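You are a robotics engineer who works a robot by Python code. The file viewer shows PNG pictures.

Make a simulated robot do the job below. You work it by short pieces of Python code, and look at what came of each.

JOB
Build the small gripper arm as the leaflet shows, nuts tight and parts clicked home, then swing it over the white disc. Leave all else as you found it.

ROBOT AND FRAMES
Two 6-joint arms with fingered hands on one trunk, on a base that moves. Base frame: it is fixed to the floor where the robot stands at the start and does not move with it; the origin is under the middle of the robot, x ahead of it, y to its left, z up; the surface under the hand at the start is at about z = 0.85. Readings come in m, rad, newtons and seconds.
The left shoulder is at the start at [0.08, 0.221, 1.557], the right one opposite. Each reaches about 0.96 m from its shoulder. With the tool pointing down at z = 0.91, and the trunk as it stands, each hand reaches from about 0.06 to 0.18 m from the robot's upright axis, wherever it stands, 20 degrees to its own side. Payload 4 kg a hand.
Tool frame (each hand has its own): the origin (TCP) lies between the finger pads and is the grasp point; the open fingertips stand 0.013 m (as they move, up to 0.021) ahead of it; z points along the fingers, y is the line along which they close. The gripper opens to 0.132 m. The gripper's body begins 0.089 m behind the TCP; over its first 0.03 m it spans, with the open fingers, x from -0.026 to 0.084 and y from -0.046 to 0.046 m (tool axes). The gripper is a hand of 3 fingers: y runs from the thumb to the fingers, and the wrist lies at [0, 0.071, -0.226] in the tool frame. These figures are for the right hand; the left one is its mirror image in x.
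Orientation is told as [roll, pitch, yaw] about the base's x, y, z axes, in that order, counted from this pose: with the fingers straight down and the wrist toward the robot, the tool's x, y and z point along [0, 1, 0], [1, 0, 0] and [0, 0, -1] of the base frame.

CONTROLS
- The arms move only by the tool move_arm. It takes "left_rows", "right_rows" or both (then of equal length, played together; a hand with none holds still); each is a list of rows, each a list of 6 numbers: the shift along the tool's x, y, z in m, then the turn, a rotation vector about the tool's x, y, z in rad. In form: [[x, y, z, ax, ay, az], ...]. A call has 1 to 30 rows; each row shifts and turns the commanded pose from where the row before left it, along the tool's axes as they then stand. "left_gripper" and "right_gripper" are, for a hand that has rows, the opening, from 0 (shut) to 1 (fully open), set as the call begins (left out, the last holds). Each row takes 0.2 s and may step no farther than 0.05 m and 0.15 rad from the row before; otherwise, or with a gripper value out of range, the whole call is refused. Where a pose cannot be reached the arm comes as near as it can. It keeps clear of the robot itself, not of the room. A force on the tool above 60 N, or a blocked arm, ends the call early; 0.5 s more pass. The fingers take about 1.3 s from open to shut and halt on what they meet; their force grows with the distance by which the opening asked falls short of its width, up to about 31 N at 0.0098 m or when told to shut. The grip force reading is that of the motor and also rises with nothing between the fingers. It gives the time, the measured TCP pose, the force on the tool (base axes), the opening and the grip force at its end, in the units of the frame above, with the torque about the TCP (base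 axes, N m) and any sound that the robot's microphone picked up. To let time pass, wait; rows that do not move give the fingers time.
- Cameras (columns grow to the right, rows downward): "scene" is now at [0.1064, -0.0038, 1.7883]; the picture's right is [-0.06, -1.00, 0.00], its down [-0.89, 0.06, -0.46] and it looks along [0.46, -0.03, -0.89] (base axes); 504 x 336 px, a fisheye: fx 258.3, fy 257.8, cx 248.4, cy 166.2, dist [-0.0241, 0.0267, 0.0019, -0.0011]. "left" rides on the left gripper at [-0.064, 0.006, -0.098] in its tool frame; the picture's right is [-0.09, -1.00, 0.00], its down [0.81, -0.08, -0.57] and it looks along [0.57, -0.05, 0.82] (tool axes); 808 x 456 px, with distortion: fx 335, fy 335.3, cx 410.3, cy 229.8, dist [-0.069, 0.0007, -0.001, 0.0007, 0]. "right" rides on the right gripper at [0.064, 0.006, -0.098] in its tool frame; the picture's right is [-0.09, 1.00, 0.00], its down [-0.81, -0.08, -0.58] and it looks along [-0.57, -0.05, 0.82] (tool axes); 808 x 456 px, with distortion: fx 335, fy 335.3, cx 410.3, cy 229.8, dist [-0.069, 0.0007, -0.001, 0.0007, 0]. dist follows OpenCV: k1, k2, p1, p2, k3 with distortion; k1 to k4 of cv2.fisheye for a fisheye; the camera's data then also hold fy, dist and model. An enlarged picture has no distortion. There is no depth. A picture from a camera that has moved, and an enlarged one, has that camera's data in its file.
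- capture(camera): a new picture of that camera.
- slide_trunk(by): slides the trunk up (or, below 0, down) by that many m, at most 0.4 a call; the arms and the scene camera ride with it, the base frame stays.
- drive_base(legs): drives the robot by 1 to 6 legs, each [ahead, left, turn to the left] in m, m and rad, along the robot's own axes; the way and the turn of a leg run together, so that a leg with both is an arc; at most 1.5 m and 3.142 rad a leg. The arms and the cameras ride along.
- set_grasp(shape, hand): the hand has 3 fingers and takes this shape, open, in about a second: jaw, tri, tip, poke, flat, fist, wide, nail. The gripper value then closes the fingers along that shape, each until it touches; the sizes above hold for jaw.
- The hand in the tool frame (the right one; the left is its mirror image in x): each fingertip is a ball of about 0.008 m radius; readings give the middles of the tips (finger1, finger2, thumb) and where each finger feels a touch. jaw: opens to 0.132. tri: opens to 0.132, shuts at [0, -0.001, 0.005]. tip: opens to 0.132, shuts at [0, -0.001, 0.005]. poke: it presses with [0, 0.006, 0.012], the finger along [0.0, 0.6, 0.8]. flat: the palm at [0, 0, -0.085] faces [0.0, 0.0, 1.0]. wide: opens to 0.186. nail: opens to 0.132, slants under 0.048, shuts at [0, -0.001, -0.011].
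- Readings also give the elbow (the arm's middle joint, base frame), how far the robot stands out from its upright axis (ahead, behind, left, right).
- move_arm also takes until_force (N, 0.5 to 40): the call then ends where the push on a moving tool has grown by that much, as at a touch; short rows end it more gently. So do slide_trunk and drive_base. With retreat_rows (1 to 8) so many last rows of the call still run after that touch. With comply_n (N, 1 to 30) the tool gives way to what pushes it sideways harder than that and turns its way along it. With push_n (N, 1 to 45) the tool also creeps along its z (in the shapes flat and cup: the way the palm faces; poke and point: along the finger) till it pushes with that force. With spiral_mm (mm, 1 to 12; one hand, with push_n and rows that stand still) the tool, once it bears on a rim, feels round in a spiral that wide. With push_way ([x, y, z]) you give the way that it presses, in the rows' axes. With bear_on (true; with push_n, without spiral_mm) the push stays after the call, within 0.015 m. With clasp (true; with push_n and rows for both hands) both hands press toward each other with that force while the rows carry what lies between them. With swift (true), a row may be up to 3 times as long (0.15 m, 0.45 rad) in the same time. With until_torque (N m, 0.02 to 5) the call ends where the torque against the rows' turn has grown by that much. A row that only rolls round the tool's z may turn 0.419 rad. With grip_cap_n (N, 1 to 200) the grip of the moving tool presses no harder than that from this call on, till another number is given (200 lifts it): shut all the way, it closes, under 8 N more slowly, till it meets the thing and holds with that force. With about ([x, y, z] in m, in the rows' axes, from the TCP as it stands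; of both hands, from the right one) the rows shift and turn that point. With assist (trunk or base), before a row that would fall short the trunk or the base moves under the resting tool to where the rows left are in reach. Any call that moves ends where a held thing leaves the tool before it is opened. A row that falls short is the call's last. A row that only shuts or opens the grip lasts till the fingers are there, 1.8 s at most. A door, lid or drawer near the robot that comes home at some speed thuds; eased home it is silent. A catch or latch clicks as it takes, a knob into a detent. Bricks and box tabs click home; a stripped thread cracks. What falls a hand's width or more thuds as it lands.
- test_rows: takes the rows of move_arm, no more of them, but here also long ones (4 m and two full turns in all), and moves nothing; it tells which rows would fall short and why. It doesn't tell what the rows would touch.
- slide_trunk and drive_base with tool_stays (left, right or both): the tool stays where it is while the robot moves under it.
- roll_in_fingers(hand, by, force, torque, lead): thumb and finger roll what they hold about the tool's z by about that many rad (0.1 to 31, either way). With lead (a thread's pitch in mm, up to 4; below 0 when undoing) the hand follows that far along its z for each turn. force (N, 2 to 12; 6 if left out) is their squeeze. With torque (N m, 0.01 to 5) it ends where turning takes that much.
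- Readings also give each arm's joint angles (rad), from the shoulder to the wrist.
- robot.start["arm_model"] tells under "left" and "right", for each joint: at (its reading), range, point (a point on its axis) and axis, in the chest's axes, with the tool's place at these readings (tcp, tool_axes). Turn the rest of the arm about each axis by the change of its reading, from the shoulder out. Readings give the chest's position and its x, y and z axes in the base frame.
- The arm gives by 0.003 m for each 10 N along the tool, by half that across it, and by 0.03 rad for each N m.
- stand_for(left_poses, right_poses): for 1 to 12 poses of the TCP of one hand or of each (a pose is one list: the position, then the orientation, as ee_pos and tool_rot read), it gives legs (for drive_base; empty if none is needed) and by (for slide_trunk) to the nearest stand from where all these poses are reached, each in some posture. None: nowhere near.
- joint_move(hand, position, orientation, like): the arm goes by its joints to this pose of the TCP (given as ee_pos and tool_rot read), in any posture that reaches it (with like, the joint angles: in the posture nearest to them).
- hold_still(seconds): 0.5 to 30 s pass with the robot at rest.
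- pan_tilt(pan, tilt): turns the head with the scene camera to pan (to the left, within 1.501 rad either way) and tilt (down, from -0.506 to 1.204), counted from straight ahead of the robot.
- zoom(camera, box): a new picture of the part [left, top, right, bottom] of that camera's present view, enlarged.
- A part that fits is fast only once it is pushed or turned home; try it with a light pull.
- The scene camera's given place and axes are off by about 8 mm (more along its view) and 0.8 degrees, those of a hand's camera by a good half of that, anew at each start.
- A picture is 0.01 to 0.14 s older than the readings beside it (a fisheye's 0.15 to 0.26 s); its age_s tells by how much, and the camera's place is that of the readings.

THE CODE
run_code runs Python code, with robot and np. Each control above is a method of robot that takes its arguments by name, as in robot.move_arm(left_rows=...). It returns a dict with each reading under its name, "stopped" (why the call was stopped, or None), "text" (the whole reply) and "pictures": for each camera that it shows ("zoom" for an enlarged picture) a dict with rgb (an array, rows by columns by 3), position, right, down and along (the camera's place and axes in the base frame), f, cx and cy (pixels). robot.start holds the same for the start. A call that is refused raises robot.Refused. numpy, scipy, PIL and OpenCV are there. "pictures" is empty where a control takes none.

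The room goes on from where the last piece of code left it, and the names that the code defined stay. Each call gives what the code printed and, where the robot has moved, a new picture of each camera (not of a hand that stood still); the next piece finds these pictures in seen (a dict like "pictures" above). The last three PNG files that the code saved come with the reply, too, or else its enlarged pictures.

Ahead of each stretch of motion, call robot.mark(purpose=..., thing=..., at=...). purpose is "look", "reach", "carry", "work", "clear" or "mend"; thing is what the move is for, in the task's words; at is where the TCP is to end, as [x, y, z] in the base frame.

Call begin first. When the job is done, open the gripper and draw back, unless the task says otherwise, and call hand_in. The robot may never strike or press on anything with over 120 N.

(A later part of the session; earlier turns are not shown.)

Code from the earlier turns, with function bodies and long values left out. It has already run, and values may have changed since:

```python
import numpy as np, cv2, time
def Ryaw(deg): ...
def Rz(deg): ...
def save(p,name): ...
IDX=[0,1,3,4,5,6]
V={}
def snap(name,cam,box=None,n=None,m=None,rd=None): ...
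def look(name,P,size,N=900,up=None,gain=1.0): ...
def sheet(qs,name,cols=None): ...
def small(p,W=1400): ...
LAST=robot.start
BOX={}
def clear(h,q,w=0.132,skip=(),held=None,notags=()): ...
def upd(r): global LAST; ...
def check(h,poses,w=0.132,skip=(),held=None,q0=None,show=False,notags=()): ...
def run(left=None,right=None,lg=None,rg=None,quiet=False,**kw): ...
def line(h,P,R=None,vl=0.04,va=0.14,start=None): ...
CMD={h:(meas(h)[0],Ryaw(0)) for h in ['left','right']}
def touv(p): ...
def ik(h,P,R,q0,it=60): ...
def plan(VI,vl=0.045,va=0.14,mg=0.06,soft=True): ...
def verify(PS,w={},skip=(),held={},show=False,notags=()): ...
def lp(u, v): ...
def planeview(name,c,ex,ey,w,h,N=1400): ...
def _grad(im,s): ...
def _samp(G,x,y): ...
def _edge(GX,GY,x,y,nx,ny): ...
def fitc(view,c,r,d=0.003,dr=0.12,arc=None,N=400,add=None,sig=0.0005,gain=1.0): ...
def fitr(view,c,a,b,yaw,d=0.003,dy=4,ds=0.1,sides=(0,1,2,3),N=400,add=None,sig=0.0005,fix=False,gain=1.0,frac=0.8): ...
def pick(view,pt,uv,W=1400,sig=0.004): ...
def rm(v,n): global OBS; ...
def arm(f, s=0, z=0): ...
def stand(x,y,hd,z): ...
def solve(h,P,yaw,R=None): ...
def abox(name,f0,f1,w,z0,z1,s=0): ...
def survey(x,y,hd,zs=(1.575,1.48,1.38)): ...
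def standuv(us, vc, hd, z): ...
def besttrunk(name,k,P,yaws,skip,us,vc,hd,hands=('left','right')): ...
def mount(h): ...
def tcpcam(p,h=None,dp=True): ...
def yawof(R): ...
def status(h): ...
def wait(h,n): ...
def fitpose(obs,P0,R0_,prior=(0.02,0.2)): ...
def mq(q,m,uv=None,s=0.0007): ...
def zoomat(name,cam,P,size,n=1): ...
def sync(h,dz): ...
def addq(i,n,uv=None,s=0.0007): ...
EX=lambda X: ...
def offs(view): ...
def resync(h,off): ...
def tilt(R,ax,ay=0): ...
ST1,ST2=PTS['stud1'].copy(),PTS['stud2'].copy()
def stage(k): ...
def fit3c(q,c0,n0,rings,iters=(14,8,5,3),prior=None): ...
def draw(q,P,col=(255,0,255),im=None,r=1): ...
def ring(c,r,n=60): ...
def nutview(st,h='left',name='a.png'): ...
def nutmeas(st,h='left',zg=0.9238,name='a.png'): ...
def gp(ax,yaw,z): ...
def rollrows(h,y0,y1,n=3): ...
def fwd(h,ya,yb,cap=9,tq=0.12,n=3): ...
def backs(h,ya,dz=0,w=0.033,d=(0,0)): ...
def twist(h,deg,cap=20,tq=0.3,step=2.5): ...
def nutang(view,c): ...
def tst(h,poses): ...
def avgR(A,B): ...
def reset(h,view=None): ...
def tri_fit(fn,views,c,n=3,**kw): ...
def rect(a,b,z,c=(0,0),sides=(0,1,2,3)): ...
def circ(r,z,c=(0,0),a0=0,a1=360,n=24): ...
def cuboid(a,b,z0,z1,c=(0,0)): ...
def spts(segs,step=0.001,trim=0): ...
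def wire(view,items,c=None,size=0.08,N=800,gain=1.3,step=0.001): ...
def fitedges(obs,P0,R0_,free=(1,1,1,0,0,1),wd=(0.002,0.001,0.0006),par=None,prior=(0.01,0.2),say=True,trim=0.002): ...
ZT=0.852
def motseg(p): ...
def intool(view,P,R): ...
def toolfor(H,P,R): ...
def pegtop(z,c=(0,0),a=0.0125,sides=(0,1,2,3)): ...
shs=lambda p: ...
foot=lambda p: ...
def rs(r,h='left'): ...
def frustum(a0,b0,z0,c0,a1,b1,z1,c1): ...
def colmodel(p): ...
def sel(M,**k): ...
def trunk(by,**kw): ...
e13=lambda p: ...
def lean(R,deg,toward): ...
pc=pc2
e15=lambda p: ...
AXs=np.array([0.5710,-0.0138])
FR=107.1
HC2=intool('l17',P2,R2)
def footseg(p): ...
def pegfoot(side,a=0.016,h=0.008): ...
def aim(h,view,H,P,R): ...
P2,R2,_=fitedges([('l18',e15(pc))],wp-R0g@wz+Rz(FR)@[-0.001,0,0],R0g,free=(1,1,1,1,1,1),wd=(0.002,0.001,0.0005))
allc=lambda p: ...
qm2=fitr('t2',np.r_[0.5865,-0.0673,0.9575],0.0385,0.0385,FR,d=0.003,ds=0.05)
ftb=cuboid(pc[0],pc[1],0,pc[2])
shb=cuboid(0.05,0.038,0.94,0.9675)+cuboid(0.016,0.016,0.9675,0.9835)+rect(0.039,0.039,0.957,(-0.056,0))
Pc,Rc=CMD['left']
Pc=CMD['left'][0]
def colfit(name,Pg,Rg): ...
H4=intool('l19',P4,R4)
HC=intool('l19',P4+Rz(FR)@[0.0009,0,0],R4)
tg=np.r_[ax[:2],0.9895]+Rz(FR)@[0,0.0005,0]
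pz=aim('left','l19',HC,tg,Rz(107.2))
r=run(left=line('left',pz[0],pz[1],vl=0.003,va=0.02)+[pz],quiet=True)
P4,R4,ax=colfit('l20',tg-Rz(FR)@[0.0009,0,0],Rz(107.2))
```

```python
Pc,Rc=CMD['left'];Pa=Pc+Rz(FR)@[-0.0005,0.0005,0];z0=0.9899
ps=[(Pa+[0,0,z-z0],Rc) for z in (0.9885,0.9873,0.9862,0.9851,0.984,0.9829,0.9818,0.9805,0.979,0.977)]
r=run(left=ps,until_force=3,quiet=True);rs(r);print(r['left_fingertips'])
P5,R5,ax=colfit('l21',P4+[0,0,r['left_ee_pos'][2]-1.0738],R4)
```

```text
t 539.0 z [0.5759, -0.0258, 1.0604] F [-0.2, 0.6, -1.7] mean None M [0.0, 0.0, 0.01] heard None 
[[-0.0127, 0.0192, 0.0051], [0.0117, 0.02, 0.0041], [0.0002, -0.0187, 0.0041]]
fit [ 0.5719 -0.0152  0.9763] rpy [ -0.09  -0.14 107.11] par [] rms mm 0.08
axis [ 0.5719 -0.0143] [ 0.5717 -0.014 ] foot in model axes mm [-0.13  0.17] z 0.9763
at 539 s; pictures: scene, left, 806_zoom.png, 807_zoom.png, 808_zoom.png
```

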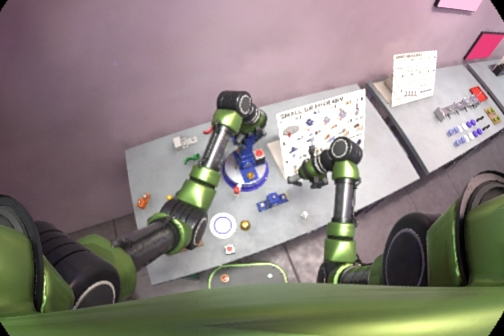

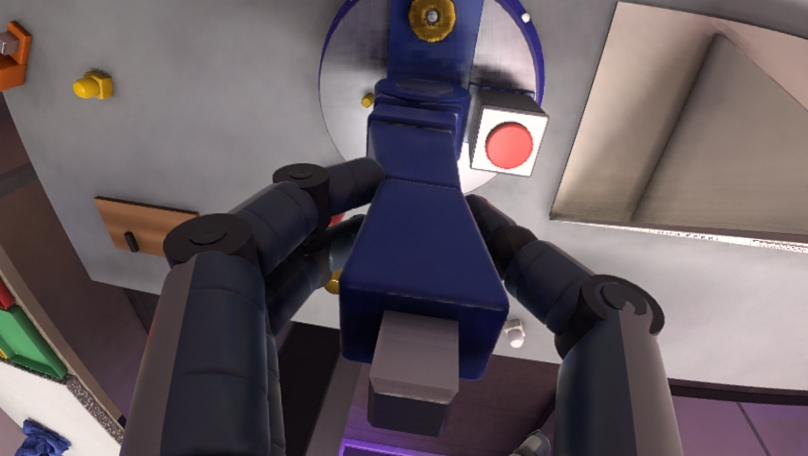

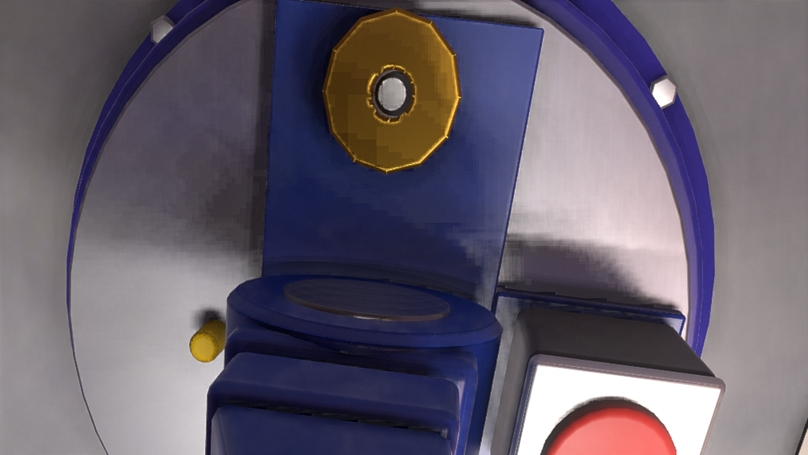

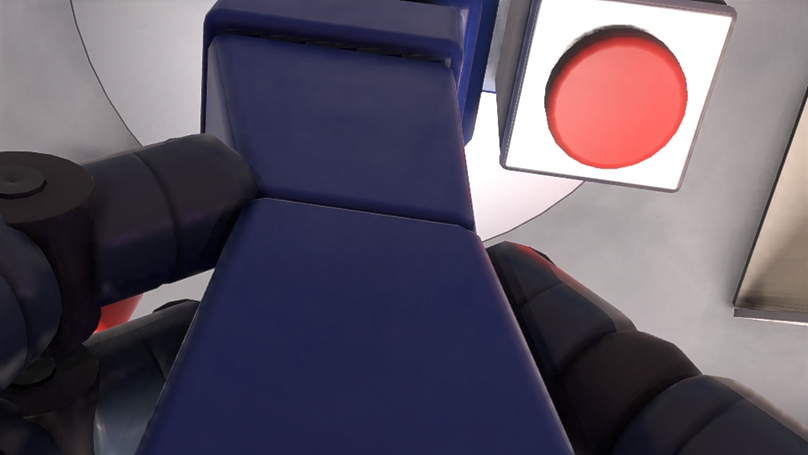

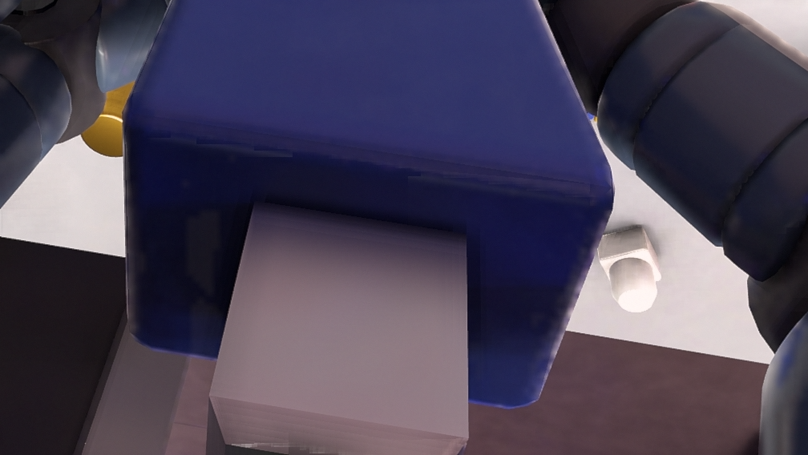

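```python
robot.mark(purpose='work',thing='upper arm',at=[0.575,-0.025,1.052])
Pc,Rc=CMD['left'];z0=0.9763
ps=[(Pc+[0,0,z-z0],Rc) for z in (0.9735,0.971,0.969,0.9675,0.966,0.9648,0.9636,0.9624)]
r=run(left=ps,until_force=8,quiet=True);rs(r);print(r['left_fingertips'])
P5,R5,ax=colfit('l21',P5+[0,0,r['left_ee_pos'][2]-1.0604],R5);save(small(V['l21'],300),'a.png')
```

```text
t 541.0 z [0.5751, -0.0265, 1.0539] F [-1.5, 1.9, 0.7] mean None M [0.0, -0.03, -0.02] heard snap stopped in row 7 (left hand): the force on the tool changed 
[[-0.0127, 0.0192, 0.0051], [0.0117, 0.02, 0.0041], [0.0005, -0.0189, 0.0037]]
fit [ 0.5712 -0.0143  0.9691] rpy [ -0.06   0.21 107.17] par [] rms mm 0.07
axis [ 0.5714 -0.0132] [ 0.5712 -0.0131] foot in model axes mm [-0.14  0.34] z 0.9691
at 541 s; pictures: scene, left, a.png
```

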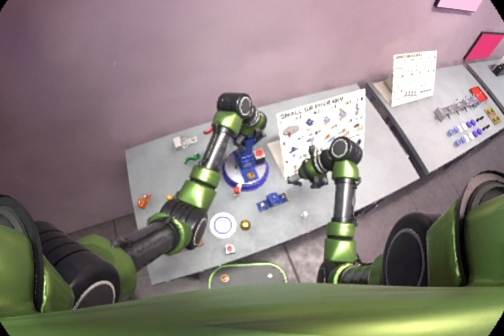

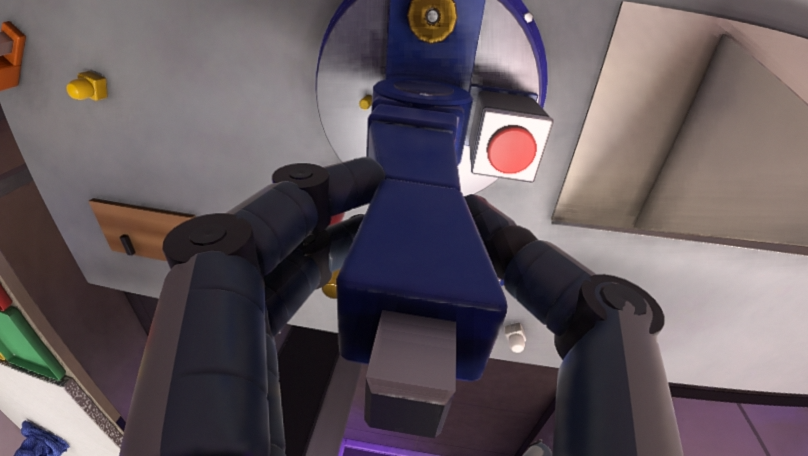

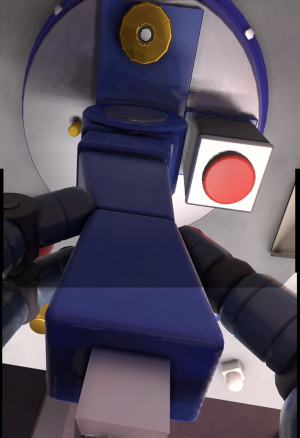

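```python
reset('left','l21');Pc,Rc=CMD['left']
r=run(left=[(Pc+[0,0.0003,z],Rc) for z in (0.001,0.002,0.002,0.002,0.002)],quiet=True);rs(r)
AX=np.array([0.5713,-0.0136])
def stage(k):
    for n in [n for n in BOX if n.startswith('m_')]: del BOX[n]
    abox('m_sh',-0.031,0.031,0.048,0.89,0.969);abox('m_motA',-0.076,-0.036,0.04,0.89,0.964)
    abox('m_col',-0.034,0.022,0.036,0.966,1.10);abox('m_colp',-0.023,-0.007,0.016,1.1,1.118)
    if k>=4: abox('m_elp',-0.078,0.048,0.036,1.10,1.127);abox('m_el',-0.037,0.007,0.046,1.10,1.158);abox('m_elq',-0.02,-0.01,0.01,1.15,1.171)
    if k>=4.5: abox('m_motB',-0.076,-0.042,0.034,1.109,1.147)
    if k>=5: abox('m_fore',0.01,0.075,0.03,1.109,1.146);abox('m_fore2',0.075,0.16,0.028,1.109,1.138)
    if k>=6: abox('m_wr',0.127,0.195,0.03,1.118,1.151);abox('m_wrq',0.137,0.147,0.01,1.15,1.164)
    if k>=7: abox('m_body',0.164,0.195,0.05,1.125,1.157);abox('m_body2',0.19,0.28,0.05,1.125,1.147)
    if k>=8: abox('m_can',0.229,0.271,0.042,1.125,1.21)
def standok(x,y,hd):
    R=Rz(hd)[:2,:2];c=np.array([x,y]);leg=R.T@(np.array([0.15,0.33])-c)
    dleg=np.linalg.norm(np.maximum(np.abs(leg)-[0.21,0.19],0))-0.08-0.028
    dcol=0.211-max(touv(c+R@[-0.055,s])[0] for s in(-0.09,0.09));return min(dleg,dcol)
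print(standok(0.003,0,0),standok(0.19,0,0))
def bestpick(h,P,Rs_,k,skip,S,zs=np.arange(1.585,1.36,-0.02),n=4):
    stage(k);out=[]
    for (x,y,hd) in S:
        for nm,R in Rs_:
            for z in zs:
                stand(x,y,hd,z);q,m=solve(h,P,yawof(R),R)
                if m>0.03:
                    c=clear(h,q,0.04,skip+['table','elbow','motorB'],notags=('tip',));out.append((c[0],h[0],nm,(x,y,hd),round(float(z),3),c[1],c[2],round(float(m),2)));break
    upd(LAST);return sorted(out,reverse=True)[:n]
S=[(x,y,hd) for hd in(-25,-10,0,17) for y in(0,-0.07,-0.14,-0.21) for x in(0.1,0.15,0.19,0.23,0.27) if standok(x,y,hd)>0.012];print(len(S))
t0=time.time()
Rr=[('215',Ryaw(215)),('215 lean right 20',lean(Ryaw(215),20,-55)),('215 lean far 8',lean(Ryaw(215),8,35))]
for o_ in bestpick('left',[0.798,0.119,0.866],Rr,7,['can','forearm'],S,n=12):print(o_)
print(time.time()-t0)
```

```text
t 542.0 z [0.575, -0.0264, 1.0541] F [-0.5, 1.8, -3.0] mean [-0.89, 1.76, -2.43] M [-0.01, -0.02, 0.03] heard None 
0.032000000000000015 0.032000000000000015
64
(0.0393, 'l', '215 lean right 20', (0.23, 0, 0), 1.565, 'm_wrq', 'fore', 0.09)
(0.0358, 'l', '215 lean far 8', (0.1, -0.21, -25), 1.585, 'm_fore', 'fore', 0.06)
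(0.0334, 'l', '215 lean right 20', (0.23, -0.07, 0), 1.585, 'm_fore', 'fore', 0.14)
(0.0329, 'l', '215 lean far 8', (0.15, -0.14, 0), 1.565, 'm_wrq', 'fore', 0.07)
(0.0321, 'l', '215 lean right 20', (0.19, 0, -10), 1.565, 'm_fore', 'fore', 0.13)
(0.03, 'l', '215 lean right 20', (0.19, -0.07, -10), 1.585, 'm_el', 'fore', 0.15)
(0.0295, 'l', '215 lean far 8', (0.19, 0, 0), 1.585, 'm_body', 'fore', 0.17)
(0.0289, 'l', '215 lean far 8', (0.15, 0, -10), 1.585, 'm_body', 'fore', 0.17)
(0.026, 'l', '215 lean far 8', (0.15, -0.21, -10), 1.585, 'm_fore', 'fore', 0.18)
(0.0247, 'l', '215 lean right 20', (0.19, 0, 0), 1.525, 'm_wrq', 'fore', 0.05)
(0.023, 'l', '215 lean far 8', (0.1, -0.14, -25), 1.585, 'm_fore', 'fore', 0.23)
(0.0223, 'l', '215 lean far 8', (0.15, -0.14, -10), 1.585, 'm_fore', 'fore', 0.27)
30.92776656150818
at 542 s; pictures: scene
```

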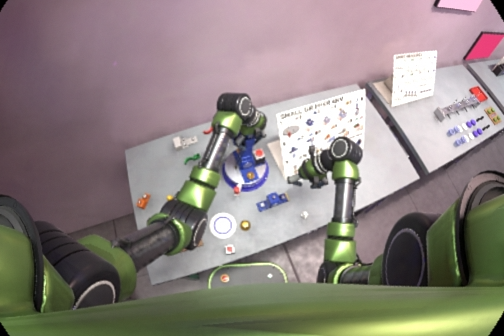

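```python
print(BOX['leaflet'],BOX['stand'])
S2=[(x,y,hd) for hd in(0,17,35) for y in(0,-0.1,-0.2,-0.3) for x in(0.15,0.2,0.25,0.3,0.34) if standok(x,y,hd)>0.012];print(len(S2))
Rr=[('215',Ryaw(215)),('215 lean far 8',lean(Ryaw(215),8,35))]
print('red R');[print(o_) for o_ in bestpick('right',[0.798,0.119,0.866],Rr,7,['can','forearm'],S2,n=6)]
S1=[(0.1,0,0),(0.15,0,0),(0.19,0,0),(0.23,0,0),(0.2,-0.07,0),(0.25,-0.1,0)]
print('green R');[print(o_) for o_ in bestpick('right',[0.644,0.194,0.866],[('205',Ryaw(205)),('205 far 6',lean(Ryaw(205),6,25))],4.5,['can','forearm'],S1+[(0,0,0)],n=6)]
print('fore L');[print(o_) for o_ in bestpick('left',[0.718,0.003,0.878],[('18',Ryaw(18))],4.5,['can','forearm'],S1,n=6)]
print('body L');[print(o_) for o_ in bestpick('left',[0.717,0.283,0.874],[('18',Ryaw(18))],6,['body','forearm'],S1,n=6)]
print('can');[print(o_) for o_ in bestpick('right',[0.819,0.053,0.895],[(str(y),Ryaw(y)) for y in(-28,-50,-73,-100)],7,['can','forearm'],S1,n=6)]
[print(o_) for o_ in bestpick('left',[0.819,0.053,0.895],[(str(y),Ryaw(y)) for y in(40,62,85,107)],7,['can','forearm'],S1,n=6)];stage(3)
```

```text
(array([ 0.6503, -0.3438,  0.9818]), array([[ 0.314 ,  0.4808, -0.8187],
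       [-0.9494,  0.159 , -0.2708],
       [ 0.    ,  0.8623,  0.5064]]), array([0.2038, 0.1461, 0.004 ])) (array([ 0.7224, -0.3199,  0.9479]), array([[ 0.9494, -0.314 ,  0.    ],
       [ 0.314 ,  0.9494,  0.    ],
       [ 0.    ,  0.    ,  1.    ]]), array([0.035 , 0.2038, 0.0921]))
37
red R
(0.0371, 'r', '215 lean far 8', (0.3, -0.3, 35), 1.485, 'm_motB', 'fore', 0.03)
(0.028, 'r', '215 lean far 8', (0.25, -0.1, 17), 1.565, 'm_el', 'fore', 0.06)
(0.0264, 'r', '215 lean far 8', (0.3, -0.2, 17), 1.505, 'm_motB', 'fore', 0.07)
(0.0191, 'r', '215 lean far 8', (0.25, -0.2, 35), 1.545, 'm_el', 'fore', 0.24)
(0.0183, 'r', '215', (0.25, -0.2, 35), 1.585, 'm_el', 'fore', 0.1)
(0.0162, 'r', '215 lean far 8', (0.34, -0.3, 17), 1.385, 'leaflet', 'fore', 0.08)
green R
(0.011, 'r', '205', (0.25, -0.1, 0), 1.545, 'body', 'finger', 0.13)
(0.011, 'r', '205', (0.23, 0, 0), 1.585, 'body', 'finger', 0.45)
(0.011, 'r', '205', (0.2, -0.07, 0), 1.545, 'body', 'finger', 0.13)
(0.011, 'r', '205', (0.19, 0, 0), 1.585, 'body', 'finger', 0.28)
(0.011, 'r', '205', (0.15, 0, 0), 1.565, 'body', 'finger', 0.21)
(0.011, 'r', '205', (0.1, 0, 0), 1.525, 'body', 'finger', 0.19)
fore L
(0.019, 'l', '18', (0.25, -0.1, 0), 1.585, 'turntable', 'finger', 0.13)
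(0.019, 'l', '18', (0.23, 0, 0), 1.585, 'turntable', 'finger', 0.19)
(0.019, 'l', '18', (0.2, -0.07, 0), 1.585, 'turntable', 'finger', 0.1)
(0.019, 'l', '18', (0.19, 0, 0), 1.545, 'turntable', 'finger', 0.15)
(0.019, 'l', '18', (0.15, 0, 0), 1.485, 'turntable', 'finger', 0.12)
body L
(0.1035, 'l', '18', (0.19, 0, 0), 1.585, 'm_wr', 'fore', 0.03)
(0.0672, 'l', '18', (0.15, 0, 0), 1.525, 'm_wr', 'elbow', 0.09)
(0.0657, 'l', '18', (0.23, 0, 0), 1.585, 'm_wr', 'elbow', 0.1)
(0.0631, 'l', '18', (0.1, 0, 0), 1.465, 'm_wr', 'elbow', 0.04)
(0.0603, 'l', '18', (0.2, -0.07, 0), 1.565, 'm_wr', 'elbow', 0.15)
(0.0441, 'l', '18', (0.25, -0.1, 0), 1.585, 'm_wr', 'elbow', 0.12)
can
(0.0525, 'r', '-50', (0.25, -0.1, 0), 1.465, 'm_motB', 'fore', 0.04)
(0.0479, 'r', '-73', (0.23, 0, 0), 1.545, 'm_motB', 'fore', 0.09)
(0.0473, 'r', '-73', (0.25, -0.1, 0), 1.505, 'm_motB', 'fore', 0.12)
(0.046, 'r', '-100', (0.23, 0, 0), 1.585, 'm_motB', 'fore', 0.08)
(0.0455, 'r', '-50', (0.23, 0, 0), 1.505, 'm_motB', 'fore', 0.08)
(0.0402, 'r', '-100', (0.25, -0.1, 0), 1.545, 'm_motB', 'fore', 0.14)
(0.0687, 'l', '62', (0.23, 0, 0), 1.565, 'm_body', 'elbow', 0.1)
(0.0639, 'l', '107', (0.19, 0, 0), 1.585, 'm_body', 'fore', 0.07)
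(0.0602, 'l', '85', (0.23, 0, 0), 1.585, 'm_body', 'elbow', 0.23)
(0.0515, 'l', '62', (0.25, -0.1, 0), 1.585, 'm_wrq', 'elbow', 0.25)
(0.0501, 'l', '40', (0.25, -0.1, 0), 1.565, 'm_wrq', 'elbow', 0.21)
(0.0497, 'l', '85', (0.2, -0.07, 0), 1.565, 'm_wrq', 'elbow', 0.18)
at 542 s; pictures: none, as the robot has not moved
```

```python
far=lambda y,d=8:lean(Ryaw(y),d,y-180)
T2=[('forePk','left',[0.718,0.003,0.878],[Ryaw(18)],4.5,['forearm']),('forePl','left',arm(0.04,0,1.135),[Ryaw(197)],4.5,['forearm']),
('wrPk','left',[0.426,0.4215,0.878],[Ryaw(68)],5,['wrist']),('wrPl','left',arm(0.142,0,1.145),[Ryaw(197)],5,['wrist']),
('bodyPk','left',[0.717,0.283,0.874],[Ryaw(18)],6,['body','forearm']),('bodyPl','left',arm(0.179,0,1.17),[Ryaw(197)],6,['body']),
('grPl','right',arm(0.208,-0.0155,1.165),[Ryaw(197)],7,[]),
('redPk','left',[0.798,0.119,0.868],[far(215)],7,['can','forearm','body']),('redPl','left',arm(0.208,0.0155,1.165),[far(197)],7,[]),
('canPk','left',[0.819,0.053,0.895],[Ryaw(y) for y in(85,107,130)],7,['can','forearm']),('canPl','left',arm(0.25,0,1.195),[Ryaw(y) for y in(150,197,-130)],7,[]),
('lidPk','right',[0.3315,0,0.875],[Ryaw(y) for y in(-73,-118,107)],8,['lid']),('lidPl','right',arm(0.25,0,1.22),[Ryaw(y) for y in(-73,-118,-150)],8,[]),
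('whPk','right',[0.357,-0.233,0.865],[Ryaw(y) for y in(-50,-140,130)],8,['white']),('whPl','right',arm(0.142,0,1.18),[Ryaw(y) for y in(-73,197)],8,[]),
('yePk','left',[0.448,0.299,0.865],[Ryaw(y) for y in(90,180)],8,['yellow']),('yePl','left',arm(-0.015,0,1.19),[Ryaw(y) for y in(107,197)],8,[])]
def evalstand(x,y,hd,T=T2):
    out=[]
    for nm,h,P,Rs_,k,skip in T:
        stage(k);best=None
        for R in Rs_:
            for z in np.arange(1.585,1.33,-0.025):
                stand(x,y,hd,z);q,m=solve(h,P,yawof(R),R)
                if m>0.03:
                    c=clear(h,q,0.04,skip+['table','elbow','motorB'],notags=('tip','finger'))
                    if best is None or c[0]>best[0]:best=(c[0],z,m,yawof(R))
                    break
                if m>-1 and q[3]>0.6:break
        out.append('%s:%s'%(nm,'--' if best is None else '%d/%.2f/m%.2f'%(best[0]*1000,best[1],best[2])+('' if len(Rs_)==1 else '/y%d'%best[3])))
    upd(LAST);stage(3);print((x,y,hd),'ok %.3f'%standok(x,y,hd),' '.join(out))
for s_ in[(0.1,-0.07,0),(0.1,-0.14,0),(0.14,-0.14,0),(0.1,-0.2,0),(0.14,-0.2,0),(0.08,-0.14,-15),(0.08,-0.2,-15),(0.18,-0.1,17),(0.2,-0.16,17)]:evalstand(*s_)
```

```text
(0.1, -0.07, 0) ok 0.102 forePk:-- forePl:49/1.58/m0.43 wrPk:-- wrPl:78/1.58/m0.24 bodyPk:-- bodyPl:81/1.58/m0.13 grPl:79/1.58/m0.50 redPk:-15/1.49/m0.19 redPl:78/1.58/m0.04 canPk:22/1.51/m0.04/y130 canPl:118/1.58/m0.16/y150 lidPk:91/1.58/m0.10/y107 lidPl:81/1.58/m0.37/y-73 whPk:161/1.58/m0.68/y130 whPl:77/1.58/m0.29/y-73 yePk:70/1.58/m0.23/y89 yePl:90/1.58/m0.21/y107
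(0.1, -0.14, 0) ok 0.172 forePk:-- forePl:49/1.58/m0.30 wrPk:113/1.58/m0.10 wrPl:78/1.58/m0.04 bodyPk:-- bodyPl:-- grPl:79/1.58/m0.61 redPk:-6/1.49/m0.22 redPl:-- canPk:23/1.51/m0.06/y130 canPl:118/1.58/m0.10/y150 lidPk:91/1.58/m0.14/y107 lidPl:81/1.58/m0.52/y-73 whPk:161/1.58/m0.50/y130 whPl:77/1.58/m0.40/y-73 yePk:64/1.58/m0.18/y89 yePl:90/1.58/m0.12/y107
(0.14, -0.14, 0) ok 0.144 forePk:5/1.51/m0.07 forePl:49/1.58/m0.27 wrPk:113/1.58/m0.05 wrPl:78/1.58/m0.04 bodyPk:-- bodyPl:-- grPl:79/1.58/m0.56 redPk:4/1.54/m0.26 redPl:-- canPk:35/1.56/m0.13/y130 canPl:118/1.58/m0.05/y150 lidPk:91/1.58/m0.09/y107 lidPl:81/1.58/m0.49/y-73 whPk:161/1.58/m0.42/y130 whPl:77/1.58/m0.39/y-73 yePk:59/1.58/m0.14/y89 yePl:90/1.58/m0.11/y107
(0.1, -0.2, 0) ok 0.200 forePk:-- forePl:49/1.58/m0.15 wrPk:113/1.56/m0.15 wrPl:-- bodyPk:-- bodyPl:-- grPl:79/1.58/m0.46 redPk:-2/1.49/m0.16 redPl:-- canPk:7/1.49/m0.21/y130 canPl:118/1.58/m0.05/y150 lidPk:91/1.58/m0.24/y107 lidPl:81/1.58/m0.42/y-73 whPk:161/1.58/m0.40/y130 whPl:77/1.58/m0.52/y-73 yePk:58/1.58/m0.19/y89 yePl:90/1.58/m0.05/y107
(0.14, -0.2, 0) ok 0.161 forePk:11/1.54/m0.05 forePl:49/1.58/m0.16 wrPk:113/1.58/m0.13 wrPl:-- bodyPk:-- bodyPl:-- grPl:79/1.58/m0.59 redPk:8/1.54/m0.21 redPl:78/1.58/m0.06 canPk:27/1.51/m0.17/y107 canPl:118/1.58/m0.15/y-163 lidPk:91/1.58/m0.19/y107 lidPl:81/1.58/m0.58/y-73 whPk:161/1.58/m0.33/y130 whPl:77/1.58/m0.50/y-73 yePk:50/1.58/m0.13/y89 yePl:90/1.58/m0.21/y-163
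(0.08, -0.14, -15) ok 0.174 forePk:0/1.51/m0.07 forePl:49/1.58/m0.25 wrPk:113/1.58/m0.11 wrPl:-- bodyPk:-- bodyPl:-- grPl:79/1.58/m0.48 redPk:12/1.54/m0.19 redPl:-- canPk:24/1.51/m0.16/y107 canPl:118/1.58/m0.03/y150 lidPk:91/1.58/m0.27/y107 lidPl:81/1.58/m0.36/y-73 whPk:161/1.58/m0.60/y130 whPl:77/1.58/m0.48/y-73 yePk:56/1.58/m0.14/y89 yePl:90/1.58/m0.07/y107
(0.08, -0.2, -15) ok 0.192 forePk:-11/1.51/m0.05 forePl:49/1.58/m0.08 wrPk:113/1.56/m0.06 wrPl:-- bodyPk:-- bodyPl:81/1.58/m0.05 grPl:79/1.51/m0.11 redPk:18/1.54/m0.08 redPl:78/1.58/m0.11 canPk:30/1.46/m0.05/y85 canPl:118/1.58/m0.19/y-163 lidPk:91/1.56/m0.10/y107 lidPl:81/1.54/m0.04/y-150 whPk:161/1.58/m0.51/y130 whPl:77/1.58/m0.39/y-73 yePk:49/1.58/m0.53/y180 yePl:90/1.58/m0.18/y-163
(0.18, -0.1, 17) ok 0.122 forePk:-- forePl:49/1.58/m0.39 wrPk:-- wrPl:78/1.58/m0.20 bodyPk:-- bodyPl:81/1.58/m0.08 grPl:79/1.58/m0.35 redPk:-1/1.51/m0.15 redPl:-- canPk:12/1.49/m0.12/y107 canPl:118/1.58/m0.15/y150 lidPk:72/1.58/m0.51/y-117 lidPl:81/1.58/m0.35/y-73 whPk:161/1.58/m0.26/y130 whPl:77/1.58/m0.29/y-73 yePk:70/1.58/m0.20/y89 yePl:90/1.58/m0.19/y107
(0.2, -0.16, 17) ok 0.120 forePk:6/1.51/m0.10 forePl:49/1.58/m0.29 wrPk:113/1.58/m0.07 wrPl:-- bodyPk:-- bodyPl:-- grPl:79/1.58/m0.38 redPk:13/1.54/m0.18 redPl:-- canPk:21/1.51/m0.16/y107 canPl:118/1.58/m0.06/y150 lidPk:72/1.58/m0.46/y-117 lidPl:81/1.58/m0.38/y-73 whPk:161/1.58/m0.16/y130 whPl:77/1.58/m0.37/y-73 yePk:59/1.58/m0.14/y89 yePl:90/1.58/m0.10/y107
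at 542 s; pictures: none, as the robot has not moved
```

```python
C=np.array([0.4201,-0.1126,0.88])
sheet([look(k,C,0.15,600,up=[0,0,1],gain=1.4) for k in ('r1','r5','r8','l12','s5','l10')],'a.png',3)
for h,yp,yq in(('right',108,-73),('left',-72,107),('left',18,197)):
    stage(3)
    for P,y in((np.array([0.42,-0.1126,0.9]),yp),(arm(-0.015,0,1.148),yq),(arm(-0.015,0,1.19),yq)):
        q,m=solve(h,P,y);print(h,y,round(m,2),q[IDX].round(2),clear(h,q,0.06,['table','elbow','m_colp']))
```

```text
right 108 0.4 [-0.51 -0.02  1.47 -0.68 -1.6  -1.35] (0.0621, 'lid', 'tip')
right -73 0.07 [-0.24  0.48  1.52  0.76 -1.93  1.82] (0.035, 'm_col', 'tip')
right -73 -0.0 [-0.24  0.52  1.58  0.79 -2.01  1.9 ] (0.077, 'm_col', 'tip')
left -72 0.16 [-0.83  0.57  0.63 -0.28 -1.85 -0.41] (0.0661, 'lid', 'tip')
left 107 0.44 [-0.36  0.42  1.62  0.54 -1.57  2.36] (0.035, 'm_col', 'tip')
left 107 0.35 [-0.36  0.47  1.68  0.54 -1.66  2.41] (0.077, 'm_col', 'tip')
left 18 0.29 [-0.65  0.44  0.85  0.56 -1.71  0.92] (0.0351, 'm_col', 'wrist')
left 197 0.46 [-0.56  0.41  1.63 -0.5  -1.55 -2.41] (0.0394, 'm_col', 'tip')
left 197 0.37 [-0.56  0.46  1.69 -0.51 -1.64 -2.46] (0.0793, 'm_col', 'tip')
at 542 s; pictures: a.png
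```

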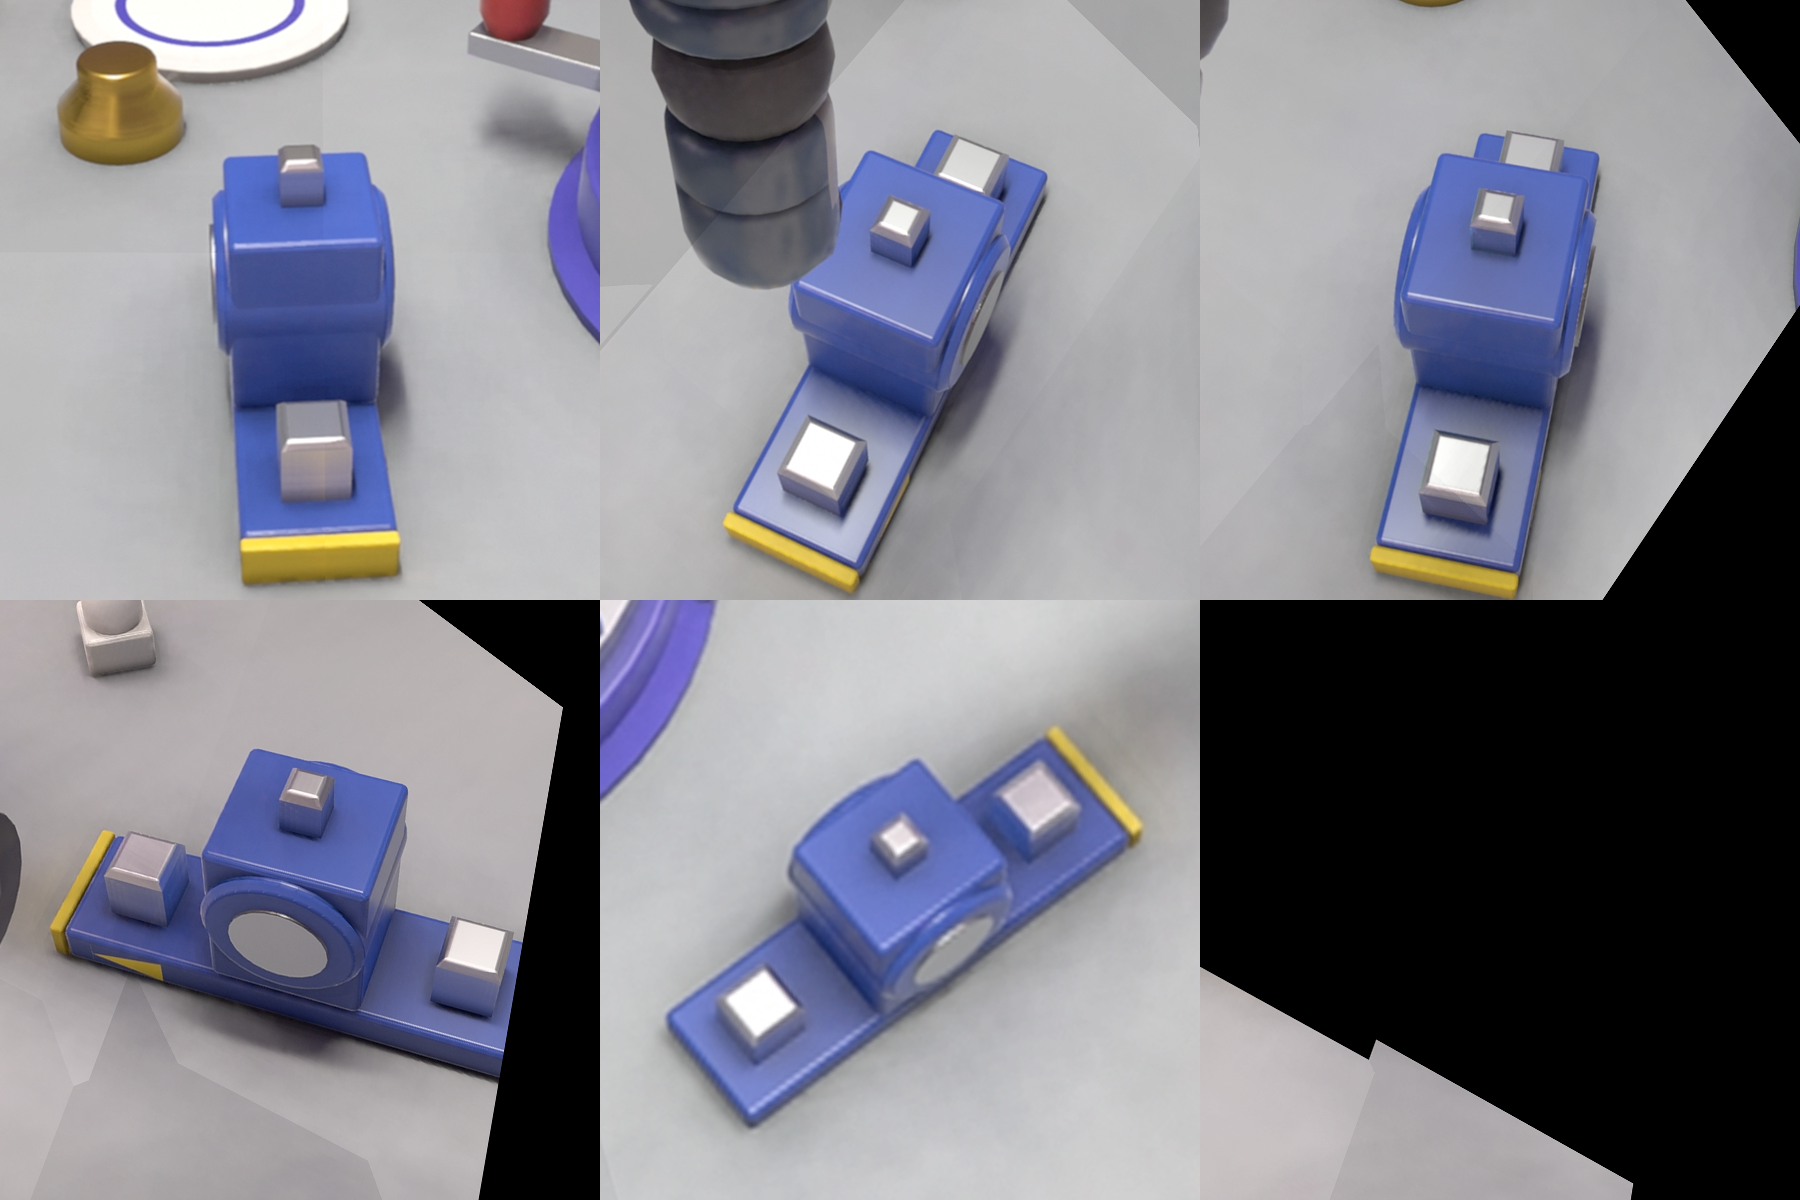

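```python
Pc,Rc=CMD['left']
r=run(left=[(Pc+[0,0,z],Rc) for z in (0.0015,0.0015,0.0015,0.0015)],quiet=True);rs(r)
def elmodel(p):
    L,W,t,a,b,h,d=p
    return dict(pb=rect(L,W,0),pt=rect(L,W,t),top=rect(a,b,h),bv=cuboid(a,b,h-0.012,h)[8:],pf=pegtop(t+0.018,(d,0),0.0116),pk=pegtop(t+0.018,(-d,0),0.0116),ps=pegtop(h+0.012,a=0.0062))
pe0=np.array([0.122,0.032,0.009,0.038,0.032,0.059,0.044]);Pe=np.array([0.4201,-0.1126,ZT]);Re=Rz(-72)
oe=[('r8',lambda p:sel(elmodel(p),top=[1,2,3],pf=[0,1,2,3],ps=[0,1,2,3],pt=[2,3],pb=[1])),('l12',lambda p:sel(elmodel(p),top=[0,2,3],pf=[0,1,2,3],pk=[0,1,2,3],ps=[0,1,2,3],pb=[1])),('r5',lambda p:sel(elmodel(p),top=[1,2,3],pf=[0,1,2,3],ps=[0,1,2,3],pt=[2,3],pb=[1]))]
Pe,Re,pe=fitedges(oe,Pe,Re,free=(1,1,0,0,0,1),par=pe0,wd=(0.002,0.001,0.0007),trim=0.001)
sheet([wire(k,[(f(pe),Pe,Re)],size=0.14,N=650,gain=1.4,step=0.0015) for k,f in oe],'a.png')
Pc,Rc=CMD['left'];P0=Pc-[0,0,0.003];stage(3)
PS=plan({'left':[(P0+[-0.035,-0.012,0.02],lean(Ryaw(106),6,-73)),(np.array([0.48,-0.06,1.075]),Ryaw(85)),(np.array([0.41,-0.09,1.03]),Ryaw(20)),(np.array([0.405,-0.108,0.995]),Ryaw(-35)),(np.array([0.4201,-0.1126,0.965]),Ryaw(-72))],
         'right':[(np.array([0.36,-0.32,1.035]),Ryaw(-100)),(np.array([0.30,-0.42,1.04]),Ryaw(-110))]})
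nR=10;pr=plan({'right':[(np.array([0.36,-0.32,1.035]),Ryaw(-100)),(np.array([0.30,-0.42,1.04]),Ryaw(-110))]},vl=0.03)['right']
PS['left']=[(P0,Rc)]*2+PS['left']+[PS['left'][-1]];PS['right']=pr+[pr[-1]]*(len(PS['left'])-len(pr))
verify(PS,w={'left':0.062},skip=('table','m_col','m_colp'));check('left',PS['left'],0.062,('table',),show=True);
```

```text
t 542.9 z [0.575, -0.0262, 1.0544] F [-1.6, 2.1, -9.5] mean [-1.65, 1.68, -7.32] M [-0.03, -0.02, 0.0] heard None 
fit [ 0.4201 -0.1119  0.852 ] rpy [  0.     0.   -71.95] par [119.8   34.44  10.29  36.8   34.91  59.91  44.46] rms mm 0.11
left 30 rows; joint margin 0.06, largest joint step 0.14 bad [] clearance (0.0168, 'elbow', 'tip', 28) end q [-0.83  0.47  1.   -0.31 -1.95 -0.5 ]
right 30 rows; joint margin 0.06, largest joint step 0.10 bad [] clearance (0.0909, 'elbow', 'tip', 0) end q [ 0.93 -0.12  1.99  0.71 -1.95  1.31]
arm to arm 0.1446 [(np.float64(0.0342), np.float64(0.1379)), (np.float64(0.0296), np.float64(0.0727))]
every row is in reach
0 [ 0.5742 -0.024   1.0534] [ -1.  -7. 107.] [-0.4   0.39  1.4   0.43 -1.4   2.28] True 0.61 (-0.0024, 'm_col', 'finger')
1 [ 0.5742 -0.024   1.0534] [ -1.  -7. 107.] [-0.4   0.39  1.4   0.43 -1.4   2.28] True 0.61 (-0.0024, 'm_col', 'finger')
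2 [ 0.5669 -0.0265  1.0607] [ -1.  -7. 107.] [-0.41  0.38  1.44  0.43 -1.42  2.3 ] True 0.59 (-0.0017, 'm_col', 'tip')
3 [ 0.5442 -0.0343  1.0719] [ -0.  -6. 106.] [-0.43  0.34  1.53  0.44 -1.47  2.33] True 0.54 (-0.0024, 'm_col', 'tip')
4 [ 0.5123 -0.0465  1.0744] [  0.  -4. 100.] [-0.46  0.28  1.63  0.5  -1.5   2.28] True 0.51 (0.0212, 'm_col', 'tip')
5 [ 0.4944 -0.0539  1.0749] [ 0. -1. 93.] [-0.47  0.24  1.66  0.58 -1.54  2.18] True 0.47 (0.034, 'm_col', 'tip')
6 [ 0.4803 -0.0599  1.075 ] [ 0. -0. 85.] [-0.47  0.23  1.67  0.64 -1.59  2.08] True 0.41 (0.0424, 'm_col', 'finger')
7 [ 0.4672 -0.0651  1.0737] [ 0.  0. 77.] [-0.49  0.23  1.67  0.67 -1.66  1.99] True 0.35 (0.0505, 'm_col', 'finger')
8 [ 0.455  -0.0697  1.0702] [ 0.  0. 69.] [-0.51  0.23  1.66  0.7  -1.72  1.89] True 0.28 (0.0581, 'm_col', 'finger')
9 [ 0.4438 -0.0736  1.065 ] [ 0.  0. 61.] [-0.52  0.24  1.64  0.72 -1.79  1.79] True 0.22 (0.0655, 'm_col', 'finger')
10 [ 0.4339 -0.0772  1.0586] [ 0.  0. 54.] [-0.54  0.24  1.62  0.73 -1.85  1.69] True 0.16 (0.0728, 'm_col', 'finger')
11 [ 0.4254 -0.0804  1.0516] [ 0.  0. 46.] [-0.56  0.25  1.58  0.73 -1.91  1.58] True 0.1 (0.0797, 'm_col', 'finger')
12 [ 0.4212 -0.0869  1.0437] [-1. -0. 38.] [-0.58  0.26  1.54  0.72 -1.95  1.46] True 0.06 (0.0847, 'm_col', 'finger')
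13 [ 0.4257 -0.1012  1.0346] [-4. -1. 31.] [-0.6   0.28  1.49  0.69 -1.95  1.32] True 0.06 (0.0854, 'm_col', 'finger')
14 [ 0.4328 -0.1145  1.0267] [-6. -3. 23.] [-0.63  0.31  1.44  0.65 -1.95  1.18] True 0.06 (0.0867, 'm_col', 'finger')
15 [ 0.44   -0.1263  1.0197] [-8. -6. 16.] [-0.65  0.33  1.38  0.59 -1.95  1.03] True 0.06 (0.0804, 'elbow', 'tip')
16 [ 0.4461 -0.1363  1.0132] [-9. -8.  9.] [-0.67  0.35  1.34  0.53 -1.95  0.89] True 0.06 (0.0719, 'elbow', 'tip')
17 [ 0.4511 -0.1446  1.0072] [ -9. -11.   2.] [-0.69  0.37  1.29  0.46 -1.95  0.76] True 0.06 (0.0639, 'elbow', 'tip')
18 [ 0.4548 -0.1511  1.0015] [ -9. -14.  -6.] [-0.71  0.39  1.25  0.39 -1.95  0.62] True 0.06 (0.0565, 'elbow', 'tip')
19 [ 0.4574 -0.156   0.9961] [ -8. -16. -14.] [-0.72  0.41  1.22  0.31 -1.95  0.49] True 0.06 (0.0498, 'elbow', 'tip')
20 [ 0.4587 -0.1593  0.9909] [ -6. -17. -22.] [-0.74  0.42  1.19  0.23 -1.95  0.36] True 0.06 (0.0437, 'elbow', 'tip')
21 [ 0.4587 -0.1611  0.9859] [ -4. -18. -30.] [-0.76  0.43  1.16  0.15 -1.95  0.23] True 0.06 (0.038, 'elbow', 'tip')
22 [ 0.4578 -0.1611  0.9808] [ -2. -18. -38.] [-0.77  0.44  1.13  0.07 -1.95  0.11] True 0.06 (0.033, 'elbow', 'tip')
23 [ 0.4564 -0.1595  0.9758] [  0. -17. -46.] [-0.79  0.44  1.11 -0.01 -1.95 -0.02] True 0.06 (0.0285, 'elbow', 'tip')
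24 [ 0.4544 -0.1562  0.9709] [  2. -16. -54.] [-0.8   0.45  1.08 -0.09 -1.95 -0.15] True 0.06 (0.0246, 'elbow', 'tip')
25 [ 0.4516 -0.1511  0.966 ] [  3. -13. -62.] [-0.81  0.46  1.05 -0.17 -1.95 -0.27] True 0.06 (0.0213, 'elbow', 'tip')
26 [ 0.4482 -0.1446  0.9616] [  4. -10. -69.] [-0.82  0.47  1.02 -0.25 -1.95 -0.39] True 0.06 (0.0187, 'elbow', 'tip')
27 [ 0.4455 -0.1396  0.9589] [  4.  -8. -74.] [-0.83  0.47  1.   -0.3  -1.95 -0.47] True 0.06 (0.0172, 'elbow', 'tip')
28 [ 0.4446 -0.1378  0.958 ] [  3.  -8. -75.] [-0.83  0.47  1.   -0.31 -1.95 -0.5 ] True 0.06 (0.0168, 'elbow', 'tip')
29 [ 0.4446 -0.1378  0.958 ] [  3.  -8. -75.] [-0.83  0.47  1.   -0.31 -1.95 -0.5 ] True 0.06 (0.0168, 'elbow', 'tip')
left 30 rows; joint margin 0.06, largest joint step 0.14 bad [] clearance (-0.0024, 'm_col', 'finger', 0) end q [-0.83  0.47  1.   -0.31 -1.95 -0.5 ]
at 543 s; pictures: scene, a.png
```

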